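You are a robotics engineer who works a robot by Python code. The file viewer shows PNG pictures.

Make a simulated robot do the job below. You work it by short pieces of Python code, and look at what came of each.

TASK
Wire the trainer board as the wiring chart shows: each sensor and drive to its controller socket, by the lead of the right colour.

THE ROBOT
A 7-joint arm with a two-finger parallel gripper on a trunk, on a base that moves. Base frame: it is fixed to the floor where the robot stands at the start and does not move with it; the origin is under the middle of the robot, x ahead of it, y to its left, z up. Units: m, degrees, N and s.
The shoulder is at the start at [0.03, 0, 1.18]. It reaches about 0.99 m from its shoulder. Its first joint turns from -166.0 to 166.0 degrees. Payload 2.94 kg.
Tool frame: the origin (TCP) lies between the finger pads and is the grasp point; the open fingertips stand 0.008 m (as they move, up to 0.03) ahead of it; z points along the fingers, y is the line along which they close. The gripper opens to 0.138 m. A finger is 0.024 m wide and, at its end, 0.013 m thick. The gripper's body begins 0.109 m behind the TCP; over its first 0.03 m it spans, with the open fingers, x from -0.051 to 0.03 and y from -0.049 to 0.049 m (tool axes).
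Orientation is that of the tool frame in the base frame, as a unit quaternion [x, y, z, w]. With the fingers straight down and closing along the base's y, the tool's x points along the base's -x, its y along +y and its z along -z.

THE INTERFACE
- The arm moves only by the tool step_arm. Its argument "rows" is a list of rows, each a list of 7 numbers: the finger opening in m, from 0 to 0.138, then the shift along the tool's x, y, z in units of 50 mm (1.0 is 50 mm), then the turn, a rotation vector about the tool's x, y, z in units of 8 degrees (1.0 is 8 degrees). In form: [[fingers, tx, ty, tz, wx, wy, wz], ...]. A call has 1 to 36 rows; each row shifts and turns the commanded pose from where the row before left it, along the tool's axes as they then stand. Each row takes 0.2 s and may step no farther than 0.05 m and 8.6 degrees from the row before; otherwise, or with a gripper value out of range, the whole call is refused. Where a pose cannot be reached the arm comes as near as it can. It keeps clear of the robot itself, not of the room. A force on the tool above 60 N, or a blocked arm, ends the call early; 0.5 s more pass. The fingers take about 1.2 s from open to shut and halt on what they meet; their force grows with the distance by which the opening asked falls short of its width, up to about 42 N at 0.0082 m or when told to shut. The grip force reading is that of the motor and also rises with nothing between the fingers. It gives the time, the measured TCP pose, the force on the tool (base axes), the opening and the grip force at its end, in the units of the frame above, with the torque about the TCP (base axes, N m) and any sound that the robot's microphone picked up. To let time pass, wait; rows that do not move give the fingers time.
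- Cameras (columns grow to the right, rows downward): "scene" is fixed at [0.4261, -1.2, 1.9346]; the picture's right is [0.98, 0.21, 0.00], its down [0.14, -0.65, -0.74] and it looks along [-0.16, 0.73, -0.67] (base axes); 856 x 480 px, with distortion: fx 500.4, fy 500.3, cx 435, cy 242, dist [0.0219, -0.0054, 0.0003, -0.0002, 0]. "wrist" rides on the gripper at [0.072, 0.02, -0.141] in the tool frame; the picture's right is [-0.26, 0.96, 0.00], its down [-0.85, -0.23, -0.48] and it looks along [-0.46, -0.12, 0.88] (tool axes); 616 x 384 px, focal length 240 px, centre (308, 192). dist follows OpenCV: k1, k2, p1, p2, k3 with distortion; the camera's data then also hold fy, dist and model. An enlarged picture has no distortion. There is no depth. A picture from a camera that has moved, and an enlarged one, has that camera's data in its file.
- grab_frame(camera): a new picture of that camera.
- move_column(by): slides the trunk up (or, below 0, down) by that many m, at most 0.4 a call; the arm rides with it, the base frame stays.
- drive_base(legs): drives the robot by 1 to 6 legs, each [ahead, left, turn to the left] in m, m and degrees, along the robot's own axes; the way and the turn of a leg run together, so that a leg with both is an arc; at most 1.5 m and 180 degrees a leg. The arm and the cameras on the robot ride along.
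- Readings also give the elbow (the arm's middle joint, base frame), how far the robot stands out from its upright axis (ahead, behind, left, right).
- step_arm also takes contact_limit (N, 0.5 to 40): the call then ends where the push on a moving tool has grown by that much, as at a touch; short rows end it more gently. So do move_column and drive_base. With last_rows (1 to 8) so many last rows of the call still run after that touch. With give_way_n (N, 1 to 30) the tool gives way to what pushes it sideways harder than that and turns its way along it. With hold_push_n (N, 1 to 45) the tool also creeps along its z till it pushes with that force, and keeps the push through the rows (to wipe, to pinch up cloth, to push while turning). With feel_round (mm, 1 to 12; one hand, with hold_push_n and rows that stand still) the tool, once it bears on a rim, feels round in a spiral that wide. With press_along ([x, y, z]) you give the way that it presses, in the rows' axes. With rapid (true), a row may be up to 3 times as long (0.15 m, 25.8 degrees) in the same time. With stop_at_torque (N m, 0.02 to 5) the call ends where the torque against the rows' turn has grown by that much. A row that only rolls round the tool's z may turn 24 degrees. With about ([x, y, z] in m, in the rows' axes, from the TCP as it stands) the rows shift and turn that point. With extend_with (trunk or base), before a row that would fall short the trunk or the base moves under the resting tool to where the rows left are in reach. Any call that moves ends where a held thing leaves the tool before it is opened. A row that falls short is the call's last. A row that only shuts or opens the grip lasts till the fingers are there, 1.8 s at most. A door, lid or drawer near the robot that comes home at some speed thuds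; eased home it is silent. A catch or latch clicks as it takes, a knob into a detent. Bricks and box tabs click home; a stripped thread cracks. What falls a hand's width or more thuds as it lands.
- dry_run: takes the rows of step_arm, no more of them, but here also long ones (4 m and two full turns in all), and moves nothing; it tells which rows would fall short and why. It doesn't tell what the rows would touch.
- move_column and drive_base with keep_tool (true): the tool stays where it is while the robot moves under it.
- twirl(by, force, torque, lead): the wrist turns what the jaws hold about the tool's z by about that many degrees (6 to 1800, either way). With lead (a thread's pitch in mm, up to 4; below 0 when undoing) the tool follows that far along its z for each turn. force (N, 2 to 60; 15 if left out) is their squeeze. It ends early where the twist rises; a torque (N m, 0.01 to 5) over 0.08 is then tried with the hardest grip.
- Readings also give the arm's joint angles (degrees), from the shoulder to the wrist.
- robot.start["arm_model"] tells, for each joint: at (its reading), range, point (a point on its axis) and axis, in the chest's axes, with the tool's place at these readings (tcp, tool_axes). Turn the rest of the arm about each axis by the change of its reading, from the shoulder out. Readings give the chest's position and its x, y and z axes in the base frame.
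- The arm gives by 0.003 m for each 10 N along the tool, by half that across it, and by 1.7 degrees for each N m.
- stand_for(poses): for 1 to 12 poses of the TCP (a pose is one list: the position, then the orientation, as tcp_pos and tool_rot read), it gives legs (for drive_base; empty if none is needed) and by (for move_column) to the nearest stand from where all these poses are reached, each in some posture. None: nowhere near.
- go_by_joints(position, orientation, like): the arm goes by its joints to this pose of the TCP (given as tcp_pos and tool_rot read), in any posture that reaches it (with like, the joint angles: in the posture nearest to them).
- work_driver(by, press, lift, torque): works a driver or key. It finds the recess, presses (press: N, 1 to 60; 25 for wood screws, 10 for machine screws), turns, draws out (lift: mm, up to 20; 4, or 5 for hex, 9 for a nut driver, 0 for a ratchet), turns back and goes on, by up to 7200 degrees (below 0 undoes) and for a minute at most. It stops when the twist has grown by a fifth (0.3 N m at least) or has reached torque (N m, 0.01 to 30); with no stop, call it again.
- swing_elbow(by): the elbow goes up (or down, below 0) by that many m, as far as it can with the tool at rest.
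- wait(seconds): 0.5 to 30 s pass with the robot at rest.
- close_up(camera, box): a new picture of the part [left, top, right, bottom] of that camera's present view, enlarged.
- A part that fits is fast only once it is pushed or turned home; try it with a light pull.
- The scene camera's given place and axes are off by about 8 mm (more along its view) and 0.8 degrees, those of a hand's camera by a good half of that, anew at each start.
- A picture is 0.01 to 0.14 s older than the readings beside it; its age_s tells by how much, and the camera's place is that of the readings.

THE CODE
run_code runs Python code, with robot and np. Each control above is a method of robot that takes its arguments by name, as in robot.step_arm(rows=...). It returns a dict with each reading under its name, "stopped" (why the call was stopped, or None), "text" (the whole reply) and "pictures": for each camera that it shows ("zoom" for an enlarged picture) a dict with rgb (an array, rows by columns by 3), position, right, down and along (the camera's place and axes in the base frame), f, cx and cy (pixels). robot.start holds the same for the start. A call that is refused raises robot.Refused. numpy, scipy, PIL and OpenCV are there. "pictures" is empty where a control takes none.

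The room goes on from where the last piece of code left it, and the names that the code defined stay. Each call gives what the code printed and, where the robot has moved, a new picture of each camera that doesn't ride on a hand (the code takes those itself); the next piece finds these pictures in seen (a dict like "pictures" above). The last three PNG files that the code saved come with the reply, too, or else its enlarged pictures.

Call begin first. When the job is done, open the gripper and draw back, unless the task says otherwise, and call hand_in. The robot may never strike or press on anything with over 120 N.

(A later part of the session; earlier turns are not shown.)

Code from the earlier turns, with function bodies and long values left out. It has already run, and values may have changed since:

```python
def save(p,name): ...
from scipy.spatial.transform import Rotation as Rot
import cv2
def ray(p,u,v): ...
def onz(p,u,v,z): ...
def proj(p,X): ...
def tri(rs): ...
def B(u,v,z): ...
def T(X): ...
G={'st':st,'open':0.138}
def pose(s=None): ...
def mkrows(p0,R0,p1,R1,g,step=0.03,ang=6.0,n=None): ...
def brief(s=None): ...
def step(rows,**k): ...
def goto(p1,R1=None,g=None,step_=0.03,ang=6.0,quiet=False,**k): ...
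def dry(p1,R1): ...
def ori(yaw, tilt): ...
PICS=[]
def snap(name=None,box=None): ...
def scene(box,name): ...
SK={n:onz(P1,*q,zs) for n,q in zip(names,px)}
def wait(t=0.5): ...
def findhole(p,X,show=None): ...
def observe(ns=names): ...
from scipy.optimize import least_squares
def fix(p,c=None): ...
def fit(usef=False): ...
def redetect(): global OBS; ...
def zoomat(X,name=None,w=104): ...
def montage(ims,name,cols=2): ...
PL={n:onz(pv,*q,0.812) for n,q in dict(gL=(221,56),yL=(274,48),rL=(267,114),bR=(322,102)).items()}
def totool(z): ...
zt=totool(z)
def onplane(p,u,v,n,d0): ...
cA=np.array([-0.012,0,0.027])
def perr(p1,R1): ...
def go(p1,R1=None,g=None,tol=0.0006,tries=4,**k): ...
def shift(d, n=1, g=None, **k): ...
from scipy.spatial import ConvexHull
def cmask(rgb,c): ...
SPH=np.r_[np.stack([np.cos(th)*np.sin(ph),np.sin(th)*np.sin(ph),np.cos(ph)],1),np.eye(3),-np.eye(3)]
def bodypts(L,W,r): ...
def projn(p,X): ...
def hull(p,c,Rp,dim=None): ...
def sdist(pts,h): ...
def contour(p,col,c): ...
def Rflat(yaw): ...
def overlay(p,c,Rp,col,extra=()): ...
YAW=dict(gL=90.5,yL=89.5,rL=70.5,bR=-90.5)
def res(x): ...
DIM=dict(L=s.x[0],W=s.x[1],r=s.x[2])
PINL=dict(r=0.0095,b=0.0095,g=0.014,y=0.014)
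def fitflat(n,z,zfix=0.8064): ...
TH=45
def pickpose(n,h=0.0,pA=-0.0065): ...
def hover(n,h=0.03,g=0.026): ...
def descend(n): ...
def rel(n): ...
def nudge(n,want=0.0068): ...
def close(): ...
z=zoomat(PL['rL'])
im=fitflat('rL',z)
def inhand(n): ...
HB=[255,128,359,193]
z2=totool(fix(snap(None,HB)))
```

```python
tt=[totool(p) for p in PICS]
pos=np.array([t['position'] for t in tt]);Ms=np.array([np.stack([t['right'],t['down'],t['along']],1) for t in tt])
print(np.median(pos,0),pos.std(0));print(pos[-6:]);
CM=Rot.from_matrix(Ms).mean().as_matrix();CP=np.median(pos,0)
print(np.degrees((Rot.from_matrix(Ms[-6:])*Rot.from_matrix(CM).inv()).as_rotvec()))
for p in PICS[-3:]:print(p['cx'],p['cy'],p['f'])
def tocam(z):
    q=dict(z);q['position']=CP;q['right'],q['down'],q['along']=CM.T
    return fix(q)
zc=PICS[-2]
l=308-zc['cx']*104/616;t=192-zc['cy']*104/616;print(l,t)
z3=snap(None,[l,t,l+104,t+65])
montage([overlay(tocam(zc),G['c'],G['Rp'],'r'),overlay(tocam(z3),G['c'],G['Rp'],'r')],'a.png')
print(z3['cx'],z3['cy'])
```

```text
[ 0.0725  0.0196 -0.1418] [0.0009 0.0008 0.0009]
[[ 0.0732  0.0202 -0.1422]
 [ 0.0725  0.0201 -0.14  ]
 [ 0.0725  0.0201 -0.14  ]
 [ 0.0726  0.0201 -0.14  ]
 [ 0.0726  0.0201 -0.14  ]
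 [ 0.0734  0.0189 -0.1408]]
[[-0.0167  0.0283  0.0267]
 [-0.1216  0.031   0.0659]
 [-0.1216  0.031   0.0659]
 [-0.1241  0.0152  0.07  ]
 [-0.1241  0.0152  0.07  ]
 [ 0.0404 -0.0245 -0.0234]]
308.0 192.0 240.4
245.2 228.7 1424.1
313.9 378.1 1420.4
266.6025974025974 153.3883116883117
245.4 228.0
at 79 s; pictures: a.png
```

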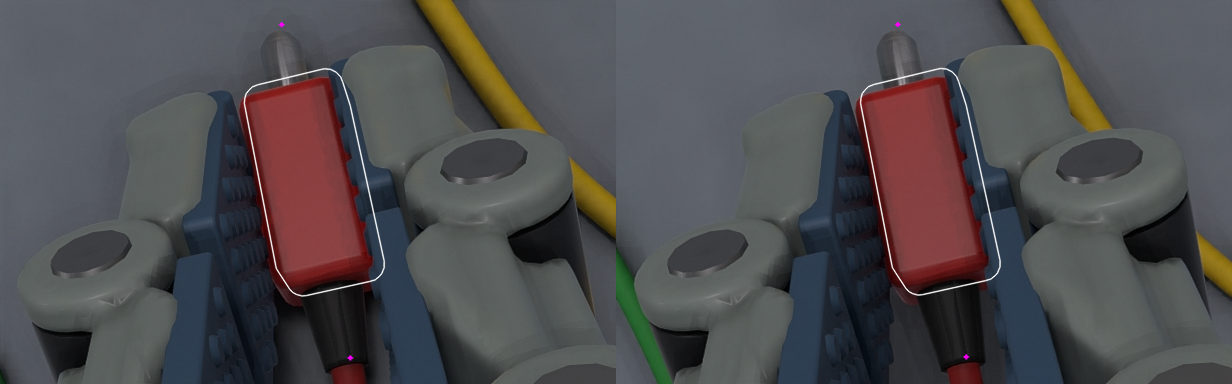

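```python
PINR=dict(r=0.0025,b=0.0025,g=0.0018,y=0.0018)
def pinhull(p,c,Rp,col):
    r=PINR[col];a=DIM['L']/2
    X=np.r_[c+Rp[:,0]*(a+PINL[col]-r)+r*SPH, c+Rp[:,0]*a+r*np.array([Rp[:,1]*np.cos(t)+Rp[:,2]*np.sin(t) for t in np.linspace(0,6.28,24)])]
    q=projn(p,X);return q[ConvexHull(q).vertices]
def overlay(p,c,Rp,col,extra=()):
    im=np.ascontiguousarray(p['rgb'].copy());q,h=hull(p,c,Rp)
    cv2.polylines(im,[(q[h.vertices]*16).astype(np.int32)],True,(255,255,255),1,cv2.LINE_AA,4)
    cv2.polylines(im,[(pinhull(p,c,Rp,col)*16).astype(np.int32)],True,(255,0,255),1,cv2.LINE_AA,4)
    for X in extra:
        t=proj(p,X);cv2.drawMarker(im,(int(round(t[0])),int(round(t[1]))),(0,255,255),cv2.MARKER_CROSS,12,1)
    return im
def handpose(zf):
    # pose of hand frame in base from a fixed picture
    M=np.stack([zf['right'],zf['down'],zf['along']],1);t=tocam({'f':1});Mc=np.stack([t['right'],t['down'],t['along']],1)
    R=M@Mc.T;return zf['position']-R@t['position'],R
def inhand(n,zf):
    p,R=handpose(zf);G['c']=R.T@(PL[n]-p);G['Rp']=R.T@Rflat(YAW[n]);G['n']=n;print('in hand',G['c']*1000,G['Rp'][:,0])
HB=[267,146,371,211]
def refit(z=None):
    z=tocam(z or snap(None,HB));col=G['n'][0];c0,R0=G['c'],G['Rp']
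    ct,_=contour(z,col,c0);q,h=hull(z,c0,R0)
    k=(ct@h.equations[:,:2].T+h.equations[:,2]).argmax(1);nrm=h.equations[k,:2]
    ct=ct[(nrm@[0.97,-0.22]<0.6)&(nrm@[0.22,0.97]<0.9)|((nrm@[0.22,0.97]>0.9)&(sdist(ct,h)>-4))]
    def mk(x): return c0+R0@x[:3],R0@Rot.from_rotvec(x[3:6]*20).as_matrix()
    def res(x): return np.r_[(sdist(ct,hull(z,*mk(x))[1])+0.5)*0.5,x[:3]/np.array([.002,.001,.0001]),x[3:]*20/np.radians([0.2,0.2,0.5])]
    s=least_squares(res,np.zeros(6),loss='soft_l1',x_scale=0.001)
    G['c'],G['Rp']=mk(s.x);print('refit mm',(s.x[:3]*1000).round(2),'deg',np.degrees(s.x[3:]*20).round(2),'c',(G['c']*1000).round(1))
    return overlay(z,G['c'],G['Rp'],col)
inhand('rL',fix(zc))
im=refit()
def tipH(): return G['c']+G['Rp'][:,0]*(DIM['L']/2+PINL[G['n'][0]])
def carry(tip,R,**k):
    p=B(*tip)-R@tipH();d=dry(p,R)
    if 'every row' not in d: print(d);raise Exception('reach')
    k.setdefault('step_',0.02);k.setdefault('ang',5)
    s=goto(p,R,quiet=True,**k);brief()
    if s['stopped']: raise Exception(s['stopped'])
carry((0.58,-0.23,0.90),ori(-110,-30))
carry((0.62,-0.28,0.93),ori(-100,20))
wait()
montage([im,snap()],'a.png')
scene([510,170,730,350],'b.png')
```

```text
in hand [-4.0821 -0.301  26.54  ] [0.7025 0.0032 0.7116]
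refit mm [ 0.19 -0.1  -0.44] deg [-0.02 -0.08  0.29] c [-4.3 -0.2 27. ]
t=80 uvz [ 0.5686 -0.2576  0.9319] F [ 0.4  0.7 -0.4] gap 0.0134 grip 39.1 J [10.3, 33.3, 11.3, 120.2, 54.5, 27.3, 59.8] 
t=83 uvz [ 0.6208 -0.2754  0.9742] F [-0.   0.4  0.7] gap 0.0134 grip 38.8 J [-38.4, 45.3, -27.0, 86.7, 1.0, 60.4, 116.6]
at 84 s; pictures: scene, a.png, b.png
```

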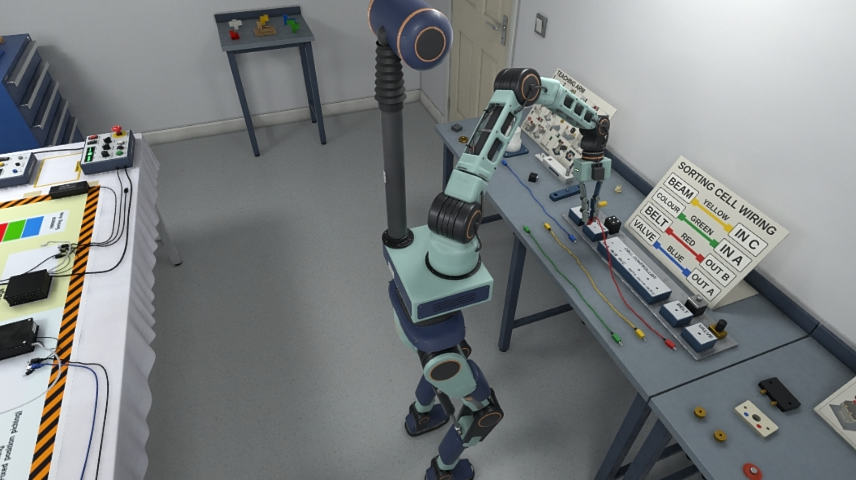

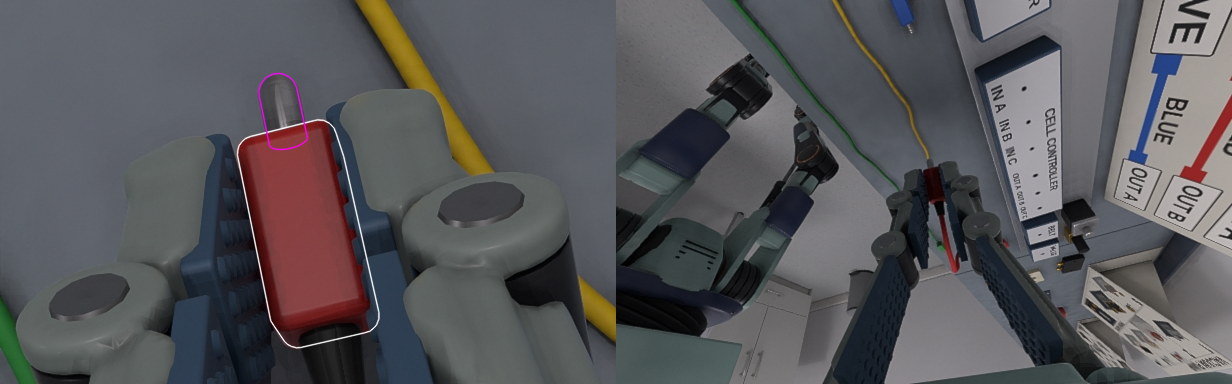

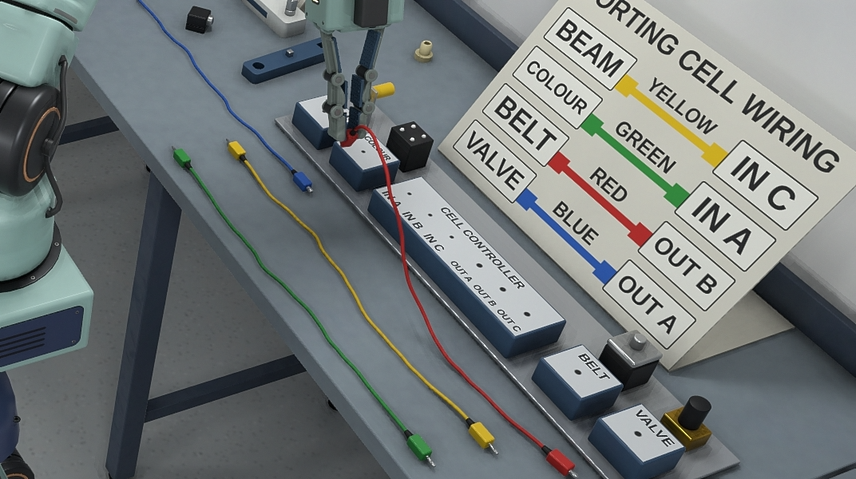

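```python
def insori(yaw):
    R=ori(yaw,90-TH);a=R@G['Rp'][:,0];b=np.array([0,0,-1.])
    return Rot.from_rotvec(np.cross(a,b)).as_matrix()@R
carry((0.65,-0.29,0.90),insori(-75))
carry((0.68,-0.34,0.89),insori(-45))
wait();scene([510,170,730,350],'a.png')
carry((0.715,-0.42,0.885),insori(-25))
s_=T(SK['outB'])
carry((s_[0],s_[1],0.875),insori(-10))
wait();brief()
im=refit()
montage([im,snap()],'c.png')
scene([510,170,730,350],'b.png')
```

```text
t=86 uvz [ 0.6452 -0.2698  0.9383] F [ 1.2 -0.5 -0.7] gap 0.0134 grip 39.0 J [-52.7, 58.3, -33.1, 85.1, -18.3, 55.9, 117.3] 
t=87 uvz [ 0.6645 -0.3245  0.9275] F [-0.1  0.6  0.5] gap 0.0134 grip 39.4 J [-57.9, 53.2, -42.6, 109.7, -36.4, 17.8, 111.6] 
t=89 uvz [ 0.694  -0.4089  0.9241] F [ 0.4 -0.3 -0.3] gap 0.0134 grip 38.6 J [-56.2, 65.4, -61.5, 119.2, -43.3, -23.8, 104.0] 
t=90 uvz [ 0.6991 -0.4868  0.9153] F [-0.7  0.2  0. ] gap 0.0134 grip 39.7 J [-42.6, 73.5, -66.6, 120.0, -40.8, -51.9, 86.7] 
t=91 uvz [ 0.6992 -0.4869  0.9152] F [-0.2 -0.1 -0.5] gap 0.0134 grip 39.0 J [-42.7, 73.5, -66.6, 120.0, -40.8, -51.8, 86.8] 
refit mm [ 0.09 -0.65 -0.13] deg [ 5.47 -0.03  1.92] c [-4.3  0.5 27.1]
at 91 s; pictures: scene, a.png, c.png, b.png
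```

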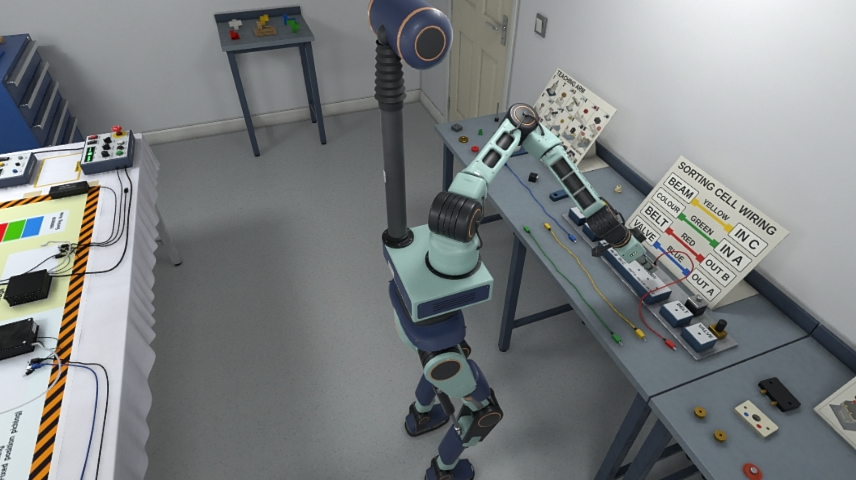

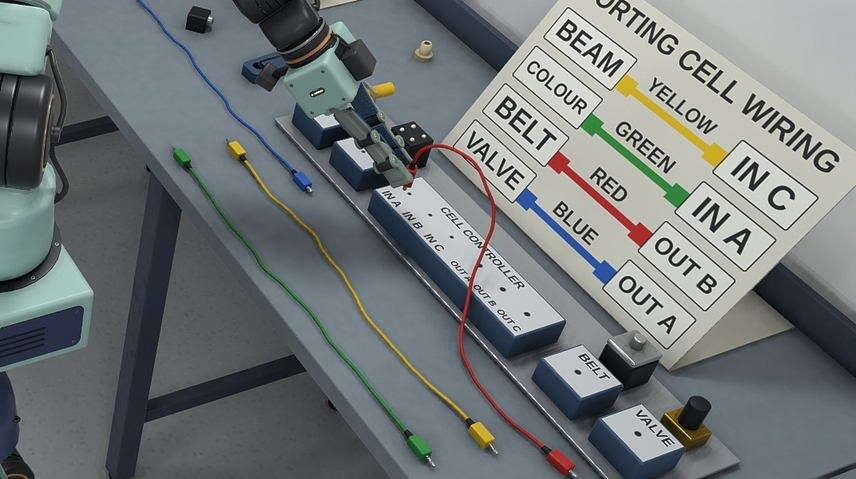

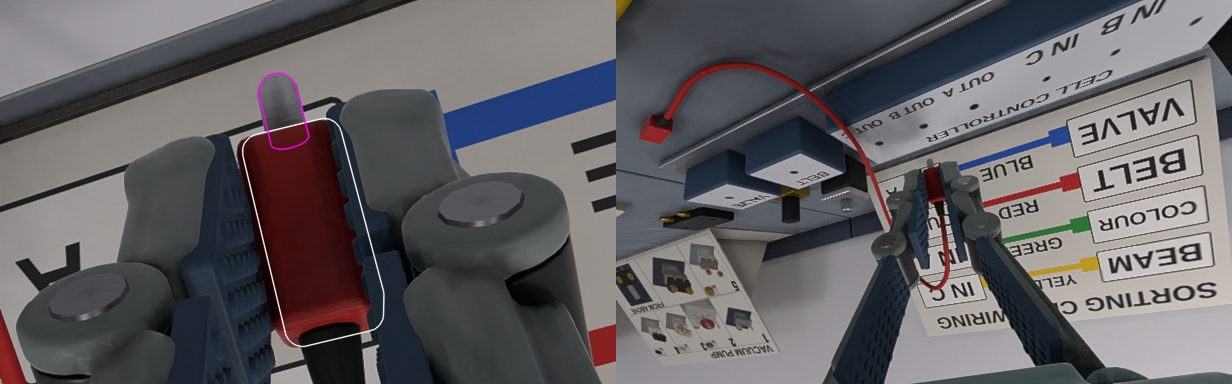

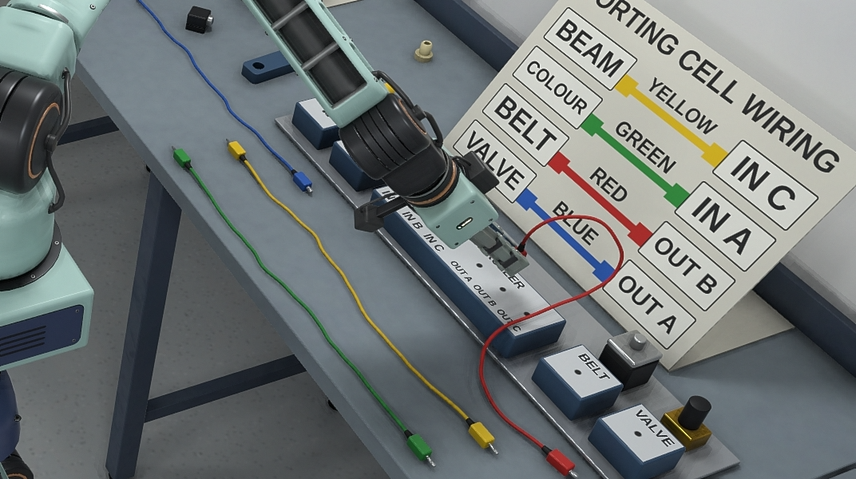

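```python
inhand('rL',fix(zc));refit(z3)
def holefit(p,X,R=0.010):
    # centroid of dark blob nearest the predicted place
    q=proj(p,X);g=cv2.GaussianBlur(cv2.cvtColor(p['rgb'],cv2.COLOR_RGB2GRAY).astype(float),(0,0),0.8)
    s=p['f']/((X-p['position'])@p['along']);x0,y0=int(round(q[0])),int(round(q[1]));rx,ry=int(s*R*1.2),int(s*R*0.6)
    if x0-rx<0 or y0-ry<0 or x0+rx>=g.shape[1] or y0+ry>=g.shape[0]: return None
    sub=g[y0-ry:y0+ry+1,x0-rx:x0+rx+1];bg=np.percentile(sub,70);lo=sub.min()
    m=(sub<lo+(bg-lo)*0.5).astype(np.uint8);n,lab,stt,cen=cv2.connectedComponentsWithStats(m);best=None
    for i in range(1,n):
        x,y,w,h,a=stt[i]
        if x==0 or y==0 or x+w>=m.shape[1] or y+h>=m.shape[0] or w<s*0.003 or w>s*0.009 or a<0.45*w*h: continue
        d=np.linalg.norm(cen[i]-[rx,ry])
        if best is None or d<best[0]:best=(d,i)
    if best is None:return None
    return cen[best[1]]+[x0-rx,y0-ry]
def zoomq(p,X,w=104):
    q=proj(p,X);h=w*384/616
    l=np.clip(q[0]-w/2,0,616-w);t=np.clip(q[1]-h/2,0,384-h)
    return fix(snap(None,[l,t,l+w,t+h]))
def measure(sock,others=(),name='a.png'):
    p=fix(snap());obs=[];ims=[]
    for n in (sock,)+tuple(others):
        z=zoomq(p,SK[n]);uv=holefit(z,SK[n])
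        if n==sock:z0=z
        if uv is None: print('no hole',n);continue
        obs.append((n,z,uv))
    # board shift seen from the given camera pose
    def res(d): return np.r_[np.concatenate([(proj(z,SK[n]+d)-uv)/(0.4 if n==sock else 1.0) for n,z,uv in obs]),d/np.array([0.002,0.002,0.001])]
    s=least_squares(res,np.zeros(3),x_scale=0.001);d=s.x
    ph,Rh=handpose(z0);tip=ph+Rh@tipH();e=T(SK[sock]+d-tip)
    ax=T(Rh@G['Rp'][:,0])
    print('board shift',(T(d)*1000).round(1),'res',s.fun[:-3].round(1),'| hole-tip mm',(e*1000).round(2),'lean deg',np.degrees(ax[:2]).round(1))
    zh=zoomq(p,(tip+SK[sock])/2)
    im=overlay(zh,ph+Rh@G['c'],Rh@G['Rp'],G['n'][0],[SK[sock]+d,np.r_[tip[:2],SK[sock][2]+d[2]]])
    G['im']=im;G['zh']=zh
    if name:montage([im[::-1,::-1],p['rgb'][::-1,::-1]],name)
    return e
e=measure('outB',('outA','outC','inC','inB'))
shift([e[0],e[1],e[2]+0.008],3);wait()
e=measure('outB',('outA','outC','inC','inB'),'b.png')
```

```text
in hand [-4.0821 -0.301  26.54  ] [0.7025 0.0032 0.7116]
refit mm [ 0.11 -0.12 -0.28] deg [ 0.   -0.08  0.31] c [-4.2 -0.2 26.8]
board shift [ 0.4 -1.   0.3] res [ 0.4  0.5 -0.2  0.   0.   0.4 -0.2 -0.6 -0.3 -0.9] | hole-tip mm [  0.91   0.91 -29.61] lean deg [-0.  0.]
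board shift [ 0.1 -0.1  0.8] res [ 0.2  0.7  0.3 -0.2  0.1  0.3 -0.1 -0.6 -0.6 -1. ] | hole-tip mm [-1.44 -0.2  -7.78] lean deg [0. 0.]
at 93 s; pictures: scene, a.png, b.png
```

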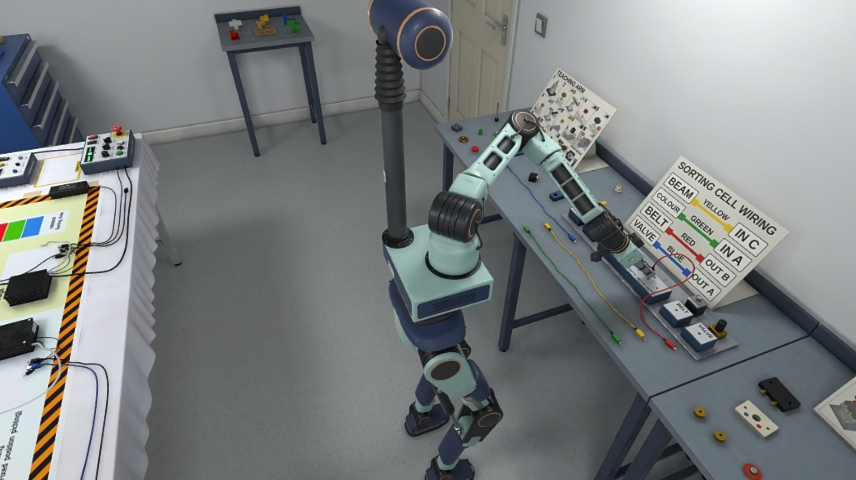

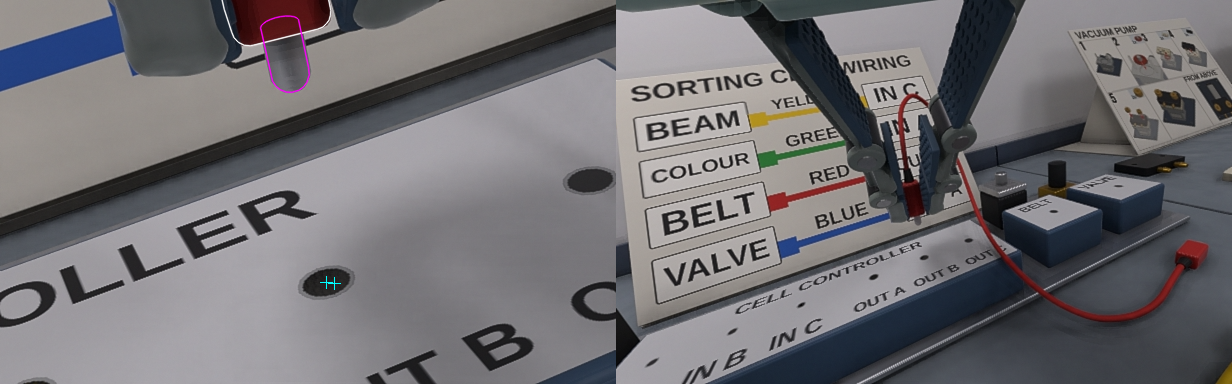

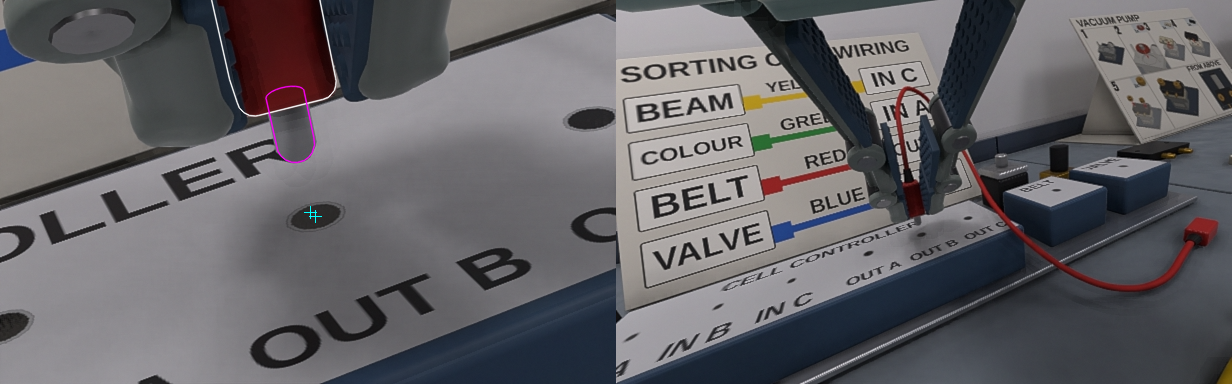

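```python
def align(sock,others,h=0.002,name='a.png'):
    for i in range(6):
        e=measure(sock,others,name);d=e+[0,0,h]
        if np.hypot(d[0],d[1])<0.0005 and abs(d[2])<0.001:break
        shift(d*0.8,2 if np.linalg.norm(d)<0.02 else 4);wait()
    return e
OT=('outA','outC','inC','inB')
e=align('outB',OT)
def tipnow(name=None,sock=None):
    z=fix(snap(None,[262,128,366,193]));ph,Rh=handpose(z);tip=ph+Rh@tipH()
    print('tip-socket mm',(T(tip-SK[sock])*1000).round(1))
    im=overlay(z,ph+Rh@G['c'],Rh@G['Rp'],G['n'][0])[::-1,::-1]
    if name:montage([im,z['rgb'][::-1,::-1]],name)
    return im
s=shift([0,0,-0.008],10,contact_limit=5);brief();print(s['text'].split('\n')[-1]);wait();brief()
tipnow('b.png','outB');
```

```text
board shift [ 0.1 -0.1  0.8] res [ 0.1  0.7  0.3 -0.2  0.2  0.3 -0.1 -0.6 -0.6 -1. ] | hole-tip mm [-1.44 -0.2  -7.79] lean deg [0. 0.]
board shift [ 0.6  0.7 -0.2] res [-0.2  0.2  0.3  0.3  0.5  0.7  0.2 -0.5 -0.4 -0.7] | hole-tip mm [ 0.28  0.24 -3.09] lean deg [-0.  0.]
board shift [-0.2 -0.6 -0.3] res [-0.3 -0.2  0.6  0.3  0.1  0.8  0.4 -0.2 -0.4 -0.1] | hole-tip mm [-0.75  0.6  -1.99] lean deg [0.1 0. ]
board shift [-0.2 -0.6 -0.3] res [-0.2 -0.2  0.5  0.4  0.1  0.7  0.3 -0.2 -0.4 -0.2] | hole-tip mm [-0.81  0.58 -2.03] lean deg [0.1 0. ]
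board shift [0.4 0.2 0.2] res [-1.1  1.7  1.1 -0.4  2.7  0.4  0.2 -1.4 -1.  -2.1] | hole-tip mm [ 0.83 -0.7  -2.16] lean deg [-0.1  0.1]
board shift [-0.1  0.2  0.9] res [-1.2 -0.8  1.1  0.4  1.1 -0.2  0.9  0.3 -0.2  1. ] | hole-tip mm [-0.41 -0.35 -2.04] lean deg [-0. -0.]
t=101 uvz [ 0.7002 -0.4859  0.8859] F [-1.   0.7  0.1] gap 0.0134 grip 38.5 J [-41.9, 77.1, -64.0, 118.7, -36.3, -52.2, 85.4] STOP:stopped in row 4: the force on the tool changed by as much as was asked; the commanded pose now lies on the row's line, as far along as the tool got
stopped in row 4: the force on the tool changed by as much as was asked; the commanded pose now lies on the row's line, as far along as the tool got
t=101 uvz [ 0.7004 -0.4863  0.8862] F [-0.5  0.2  0. ] gap 0.0134 grip 38.9 J [-41.9, 77.1, -64.0, 118.7, -36.2, -52.1, 85.4] 
tip-socket mm [-1.2  0.2  0.6]
at 101 s; pictures: scene, a.png, b.png
```

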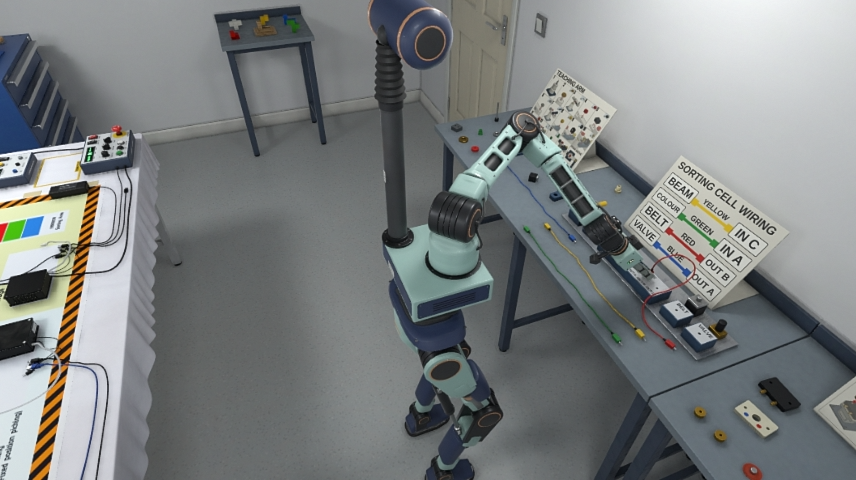

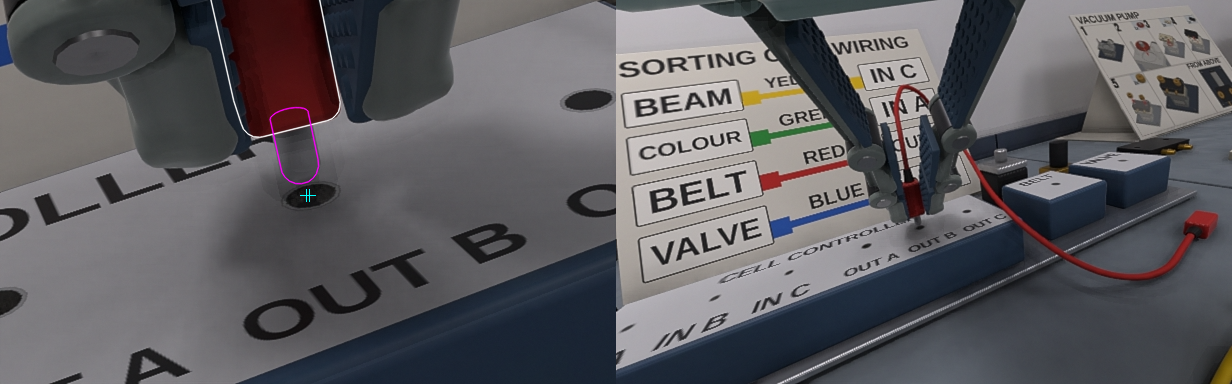

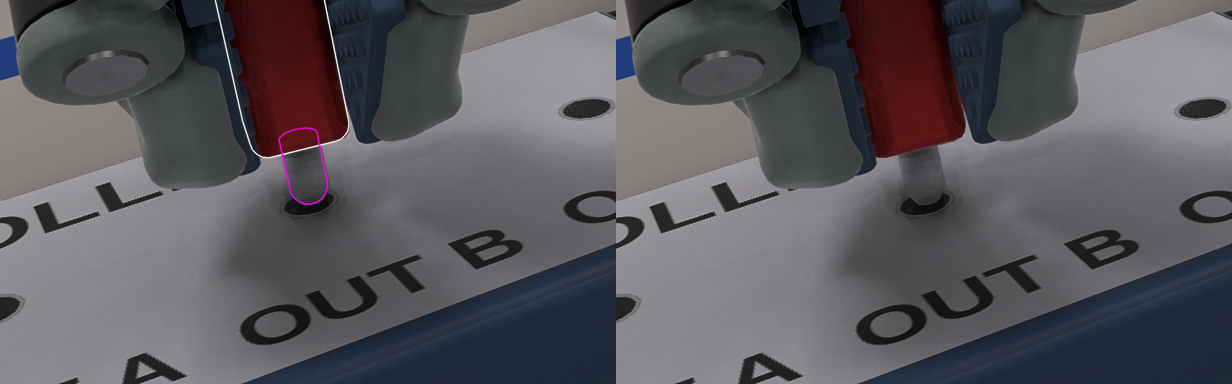

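```python
def F(): return T(G['st'].get('mean force',G['st']['force']))
for i in range(6):
    shift([0,0,-0.0006]);wait();print(T(pose()[0]),F().round(1),T(G['st']['wrist_torque']).round(2))
    if np.linalg.norm(F())>7:break
tipnow('b.png','outB');
```

```text
[ 0.7    -0.4859  0.8854] [-0.2  0.4  0.7] [0.07 0.04 0.02]
[ 0.7    -0.4859  0.8854] [-0.5  1.   0.6] [0.02 0.06 0.03]
[ 0.6991 -0.4865  0.8839] [-0.1  0.2  1.6] [ 0.03 -0.08  0.02]
[ 0.6989 -0.4855  0.8834] [-1.2  0.9  1.9] [0.03 0.01 0.  ]
[ 0.6987 -0.4855  0.8833] [-0.4  0.1  1.8] [-0.03 -0.03  0.  ]
[ 0.699  -0.4861  0.8833] [-1.7  1.   3.8] [-0.03 -0.08  0.02]
tip-socket mm [-0.9  0.  -2.9]
at 106 s; pictures: scene, b.png
```

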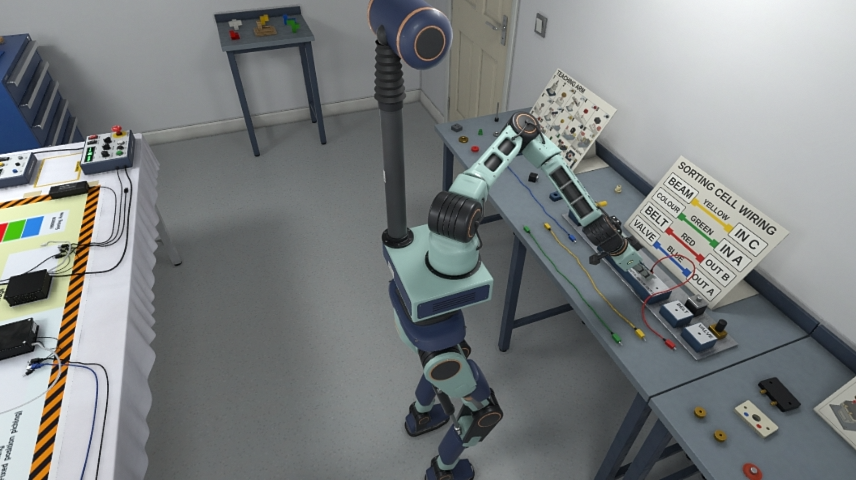

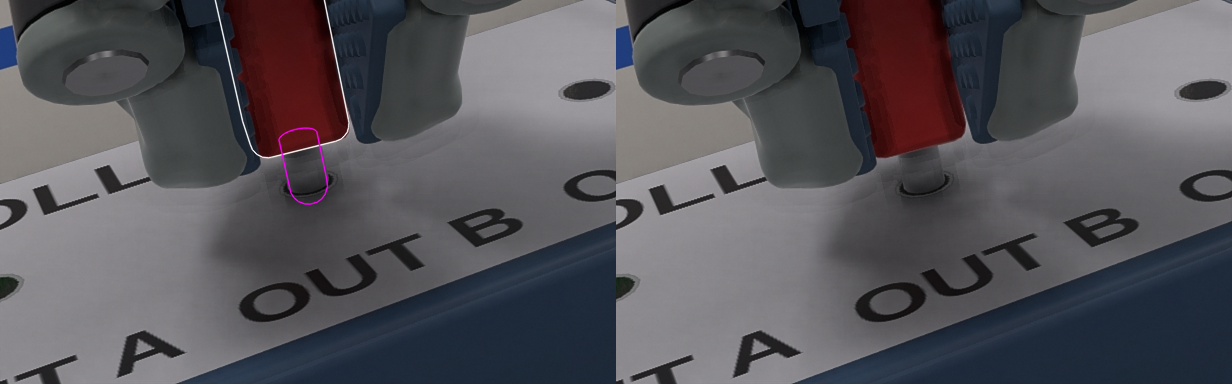

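```python
def press(sock,fmax=16,n=25,dz=0.0008):
    for i in range(n):
        f=F();lat=np.clip(f[:2]*0.00008,-0.0004,0.0004)
        s=shift([lat[0],lat[1],-dz]);wait();p,R=pose()
        d=T(p+R@tipH()-SK[sock])*1000
        print(d.round(1),F().round(1),G['st']['finger_gap'])
        if F()[2]>fmax or np.linalg.norm(F()[:2])>10 or s['stopped'] or d[2]<-PINL[G['n'][0]]*1000-3:break
press('outB',fmax=15)
tipnow('b.png','outB');
```

```text
[-1.3 -0.6 -1.3] [0.  0.4 3.7] 0.0134
[-1.7 -0.3 -4.2] [-0.1  0.3  5.2] 0.0134
[-1.7 -0.3 -4.2] [-0.3  0.1  5. ] 0.0134
[-1.6 -0.3 -4.5] [-0.   0.4  5.7] 0.0134
[-1.1  0.4 -4.1] [-0.4  0.2  6.8] 0.0134
[-1.1  0.4 -4.3] [-0.1  0.1  7.7] 0.0134
[-1.6  0.4 -4.8] [ 0.  -0.1  9.1] 0.0134
[-1.6  0.4 -4.8] [-0.7  0.3  8.8] 0.0134
[-1.8 -0.2 -4.7] [-0.8  0.2 11. ] 0.0134
[-1.8 -0.2 -4.7] [-0.9  0.4 11.2] 0.0134
[-1.8 -0.2 -4.8] [-1.2  0.5 11.4] 0.0134
[-2.   0.5 -7.9] [-0.2  0.5  8.5] 0.0134
   ! heard: snap
[-1.4  0.  -7.4] [-0.3  1.   9.1] 0.0134
[-1.4  0.  -7.6] [-0.2  0.7  9. ] 0.0134
[ -1.6   1.4 -10.4] [-1.4  1.2 10.9] 0.0134
[ -1.5   1.5 -10.4] [-1.4  1.1 12.8] 0.0134
[ -1.5   1.5 -10.4] [-1.4  1.1 12.4] 0.0134
[ -1.5   1.4 -10.4] [-1.7  1.5 14.9] 0.0134
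[ -1.5   1.4 -10.4] [-1.2  1.1 16.6] 0.0134
tip-socket mm [ -0.7   0.  -10.1]
at 123 s; pictures: scene, b.png
```

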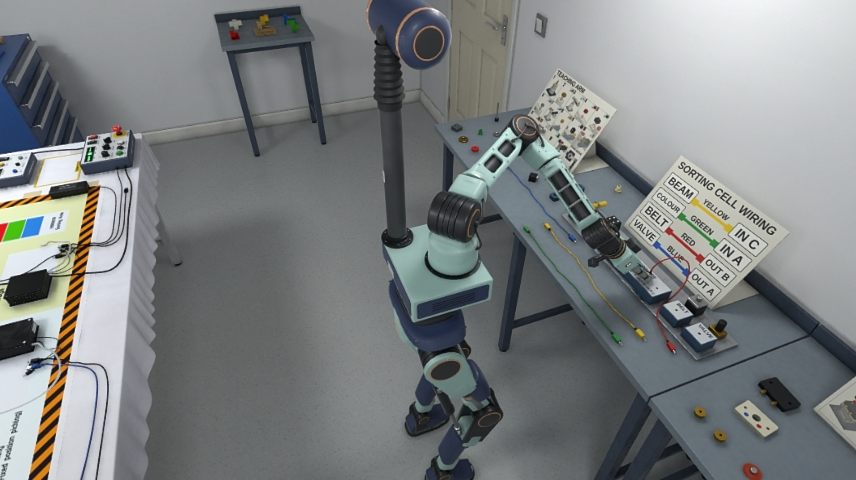

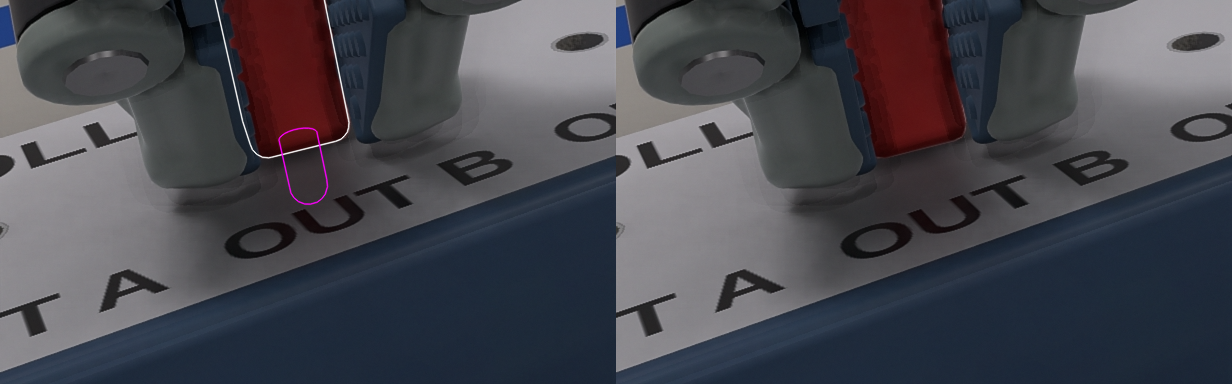

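```python
def unload(sock,pull=-1.5):
    for i in range(22):
        f=F()
        if f[2]<pull:break
        dz=np.clip((f[2]-pull)*0.00018,0.0005,0.002);lat=np.clip(f[:2]*0.00008,-0.0004,0.0004)
        shift([lat[0],lat[1],dz]);wait();p,R=pose();d=T(p+R@tipH()-SK[sock])*1000
        print(d.round(1),F().round(1))
        if d[2]>-PINL[G['n'][0]]*1000+1.8 and F()[2]<1:break
unload('outB')
tipnow('b.png','outB');
```

```text
[ -1.5   1.5 -10.4] [-1.1  1.5 12.6]
[ -1.5   1.4 -10.4] [ 2.  -0.1  8.8]
[ -1.5   1.4 -10.4] [ 1.6 -0.1  5.2]
[ -1.6   1.5 -10.4] [ 2.4 -0.2  3.7]
[ -1.7   1.5 -10.4] [0.6 0.5 2.4]
[ -1.7   1.5 -10.4] [ 2.2 -1.9  1.9]
[ -1.7   1.5 -10.4] [ 3.  -1.3  0.6]
[ -1.5   1.5 -10.3] [ 1.1 -0.4  0.7]
[ -1.7   1.4 -10.4] [ 0.6 -0.2 -1.7]
tip-socket mm [-0.5 -0.2 -8.9]
at 131 s; pictures: scene, b.png
```

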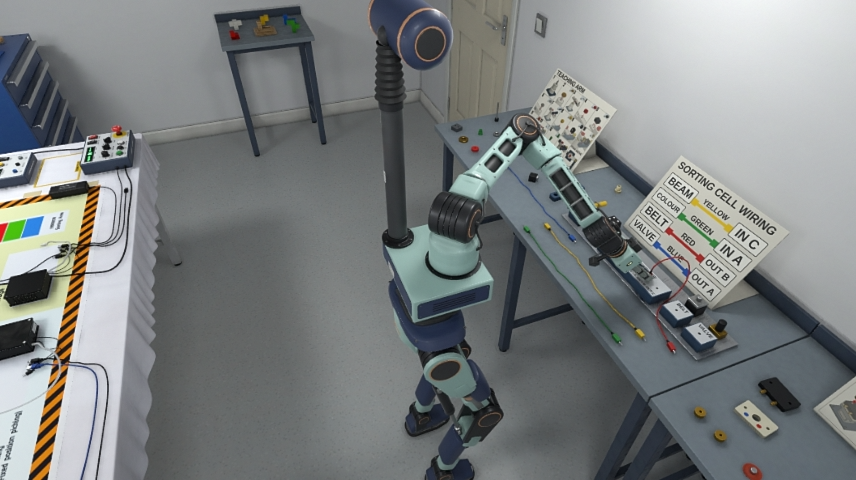

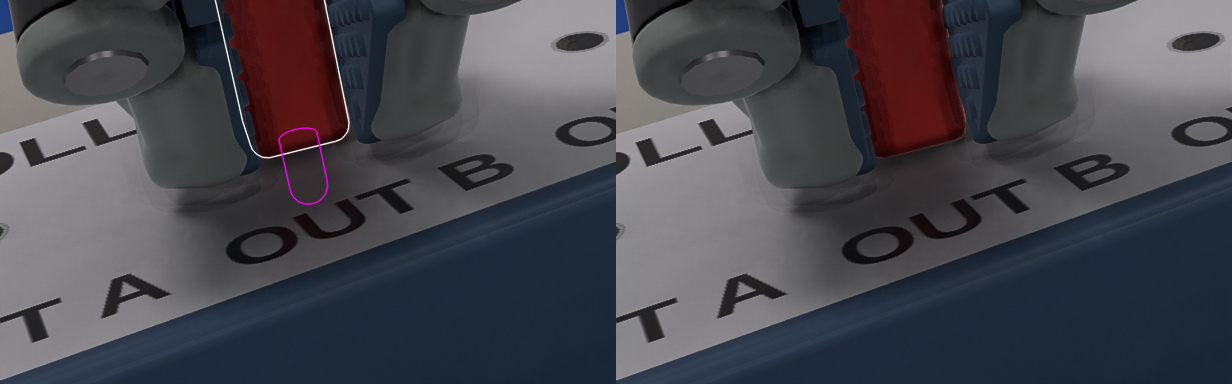

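```python
def release(sock,g=0.024,back=0.06):
    shift([0,0,-0.0007]);wait()
    step([[g,0,0,0,0,0,0]]*2);wait();brief()
    step([[g,0,0,-0.1,0,0,0]]*2+[[g,0,0,-(back-0.01)/4/0.05,0,0,0]]*4);wait();brief()
    p=fix(snap());z=zoomq(p,SK[sock]+[0,0,0.01])
    montage([z['rgb'][::-1,::-1],p['rgb'][::-1,::-1]],'a.png')
release('outB')
scene([580,220,760,380],'b.png')
```

```text
t=133 uvz [ 0.6988 -0.484   0.8741] F [-0.1 -0.2  0.4] gap 0.0242 grip 0.4 J [-41.6, 78.0, -63.1, 118.3, -34.9, -52.1, 84.9] 
t=135 uvz [ 0.6565 -0.4773  0.9174] F [0.  0.  0.1] gap 0.0242 grip 0.1 J [-46.3, 72.1, -66.8, 128.2, -37.8, -54.8, 82.6]
at 135 s; pictures: scene, a.png, b.png
```

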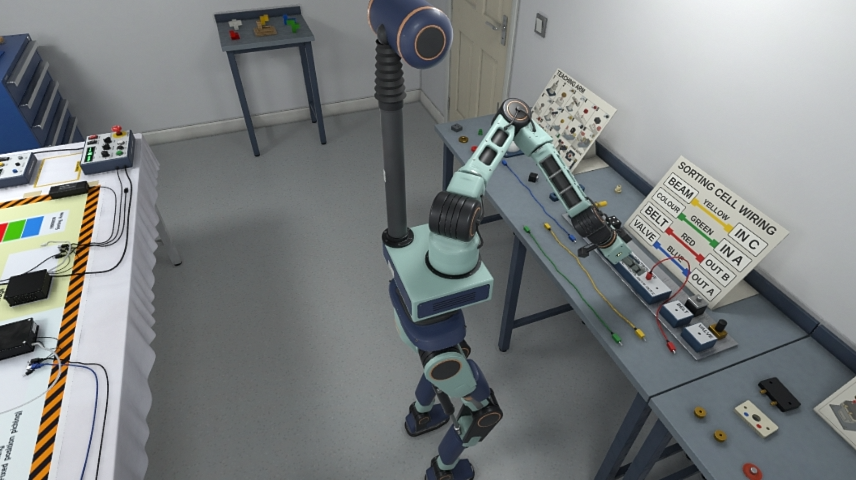

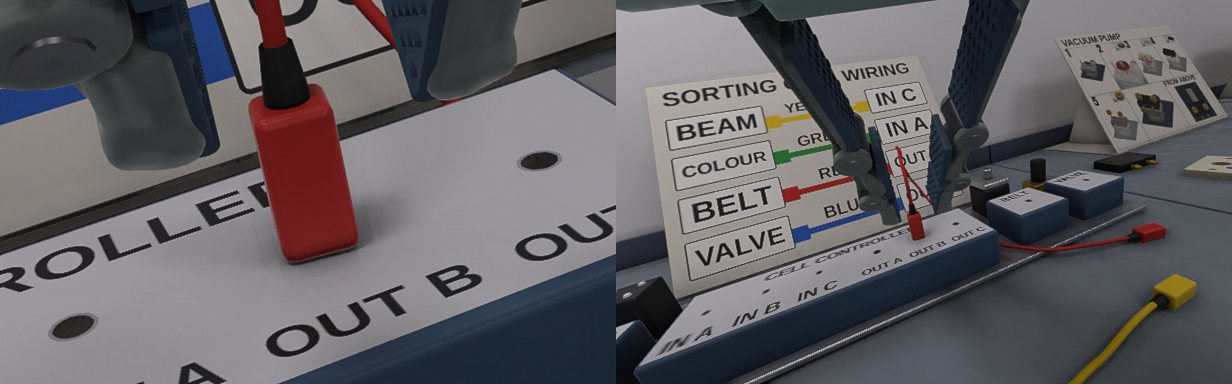

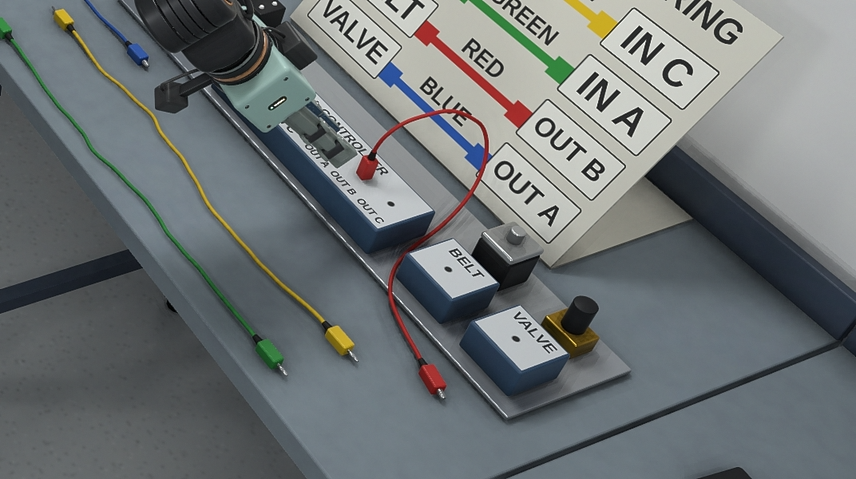

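```python
def mv(q,R,g=None,**k):
    p=B(*q);d=dry(p,R)
    if 'every row' not in d: print(d);raise Exception('reach')
    s=goto(p,R,g=g,quiet=True,**k);brief()
    if s['stopped']: raise Exception(s['stopped'])
mv((0.61,-0.48,1.0),ori(0,15))
mv((0.59,-0.62,0.97),ori(60,-15))
mv((0.59,-0.66,0.93),ori(85,-30),g=0.05);wait()
pv=fix(snap('a.png'))
print(G['st']['elbow'])
```

```text
t=137 uvz [ 0.6107 -0.4811  1.0021] F [ 0.7  0.4 -0.3] gap 0.0233 grip 0.2 J [-42.4, 58.1, -80.4, 112.6, -102.8, -64.2, 111.8] 
t=140 uvz [ 0.5916 -0.6193  0.966 ] F [-0.5  0.8  0.4] gap 0.0238 grip 0.0 J [-23.5, 67.6, -73.7, 90.7, -126.5, -67.3, 63.3] 
t=141 uvz [ 0.5876 -0.6596  0.9319] F [ 0.6 -0.2 -0.1] gap 0.0494 grip 0.1 J [-28.9, 71.9, -71.2, 99.2, -127.1, -45.2, 42.2] 
[0.4851, 0.0289, 1.2839]
at 142 s; pictures: scene, a.png
```

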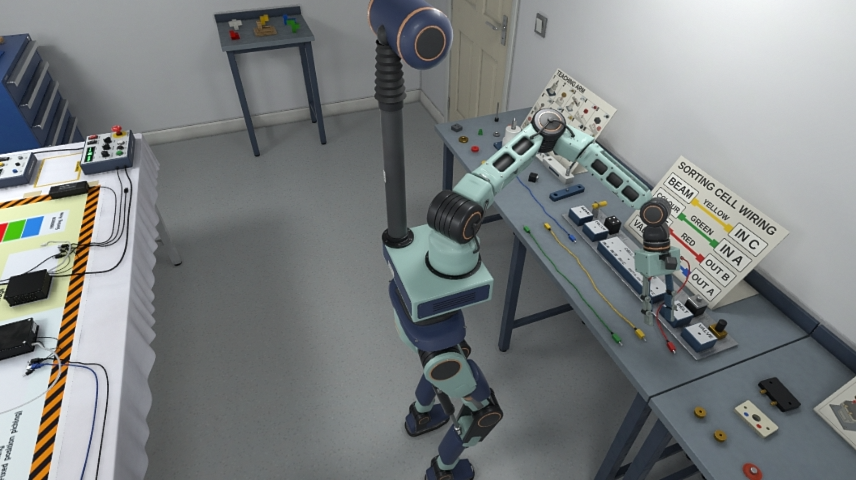

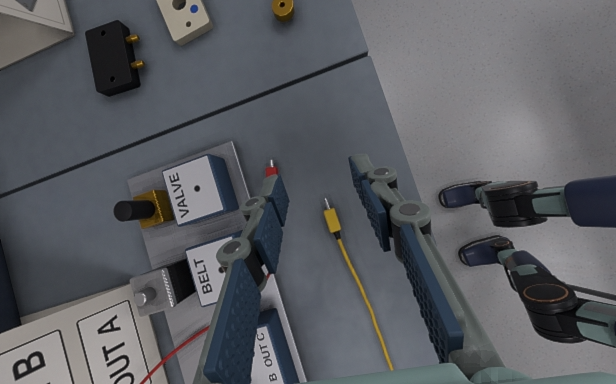

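```python
PL['yR']=onz(pv,333,220,0.8064);YAW['yR']=-90
z=zoomat(PL['yR']);i1=fitflat('yR',z)
mv((0.625,-0.63,0.93),ori(85,-35),g=0.05);wait()
PL['rR']=onz(pv,272,174,0.8064);YAW['rR']=-100
z=zoomat(PL['rR']);i2=fitflat('rR',z)
montage([i1,i2,snap()],'a.png')
```

```text
yR fit [ 0.5923 -0.6338  0.8064] -89.1 moved mm [ 1.  -0.2  0. ] med res 1.07
t=143 uvz [ 0.6257 -0.6294  0.9314] F [1.2 0.  0.2] gap 0.05 grip 0.0 J [-33.5, 78.6, -74.1, 92.7, -129.7, -48.9, 53.2] 
rR fit [ 0.6444 -0.7017  0.8064] -104.3 moved mm [0.7 5.8 0. ] med res 1.15
at 143 s; pictures: scene, a.png
```

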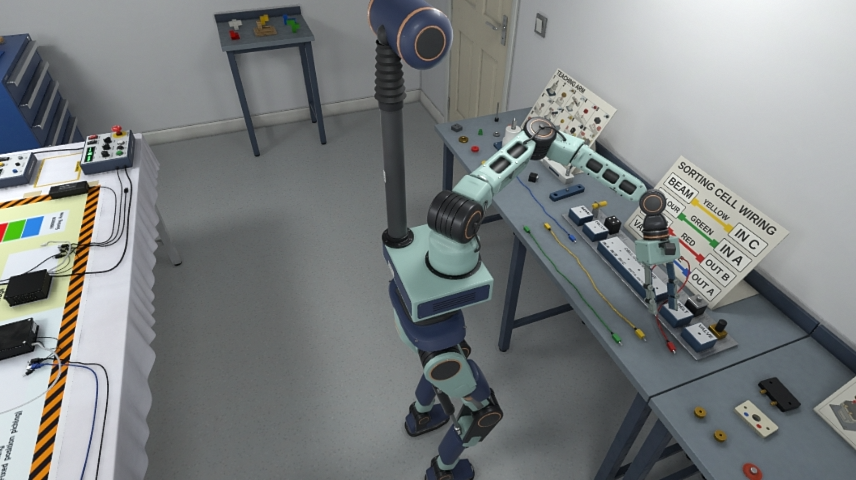

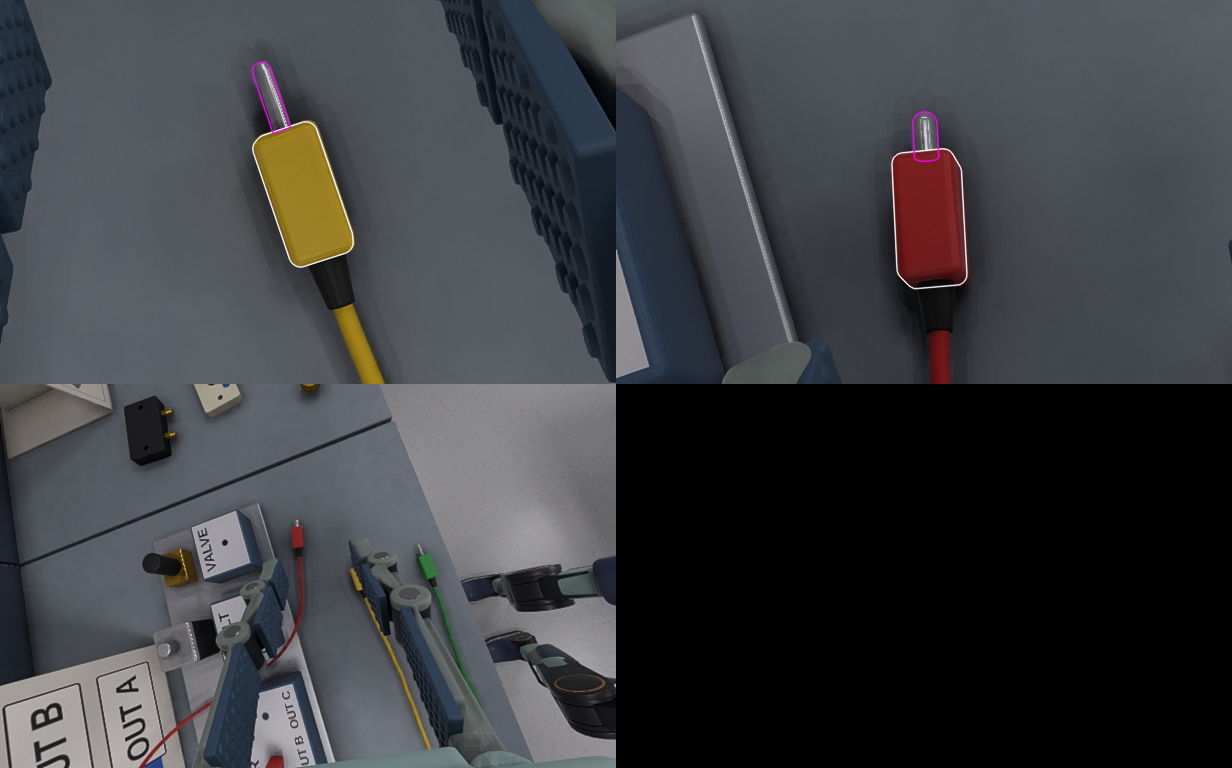

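```python
for q in [(423,190),(480,198),(489,345),(567,370),(398,125),(410,172)]: print(q,onplane(zt,*q,[1,0,0],0.013))
print('plate',T(onz(z,81,15,0.806)),T(onz(z,179,340,0.806)))
p=fix(PICS[-1]);print('valve top',[T(onz(p,*q,0.846)).round(3) for q in[(237,128),(249,183),(204,197),(192,141)]])
print('cable',[T(onz(p,*q,0.803)).round(3) for q in[(301,190),(301,230),(290,258)]])
PL['gR']=onz(p,428,567-384,0.8064);YAW['gR']=-90;print(T(PL['gR']))
```

```text
(423, 190) [ 0.013   0.021  -0.0112]
(480, 198) [ 0.013   0.0281 -0.0178]
(489, 345) [ 0.013   0.022  -0.0514]
(567, 370) [ 0.013   0.0285 -0.0582]
(398, 125) [0.013  0.0208 0.0152]
(410, 172) [ 0.013   0.0201 -0.0042]
plate [ 0.6787 -0.7608  0.806 ] [ 0.6783 -0.6871  0.806 ]
valve top [array([ 0.695, -0.739,  0.846]), array([ 0.699, -0.677,  0.846]), array([ 0.751, -0.678,  0.846]), array([ 0.749, -0.743,  0.846])]
cable [array([ 0.654, -0.659,  0.803]), array([ 0.668, -0.614,  0.803]), array([ 0.69 , -0.587,  0.803])]
[ 0.5169 -0.6216  0.8064]
at 143 s; pictures: none, as the robot has not moved
```

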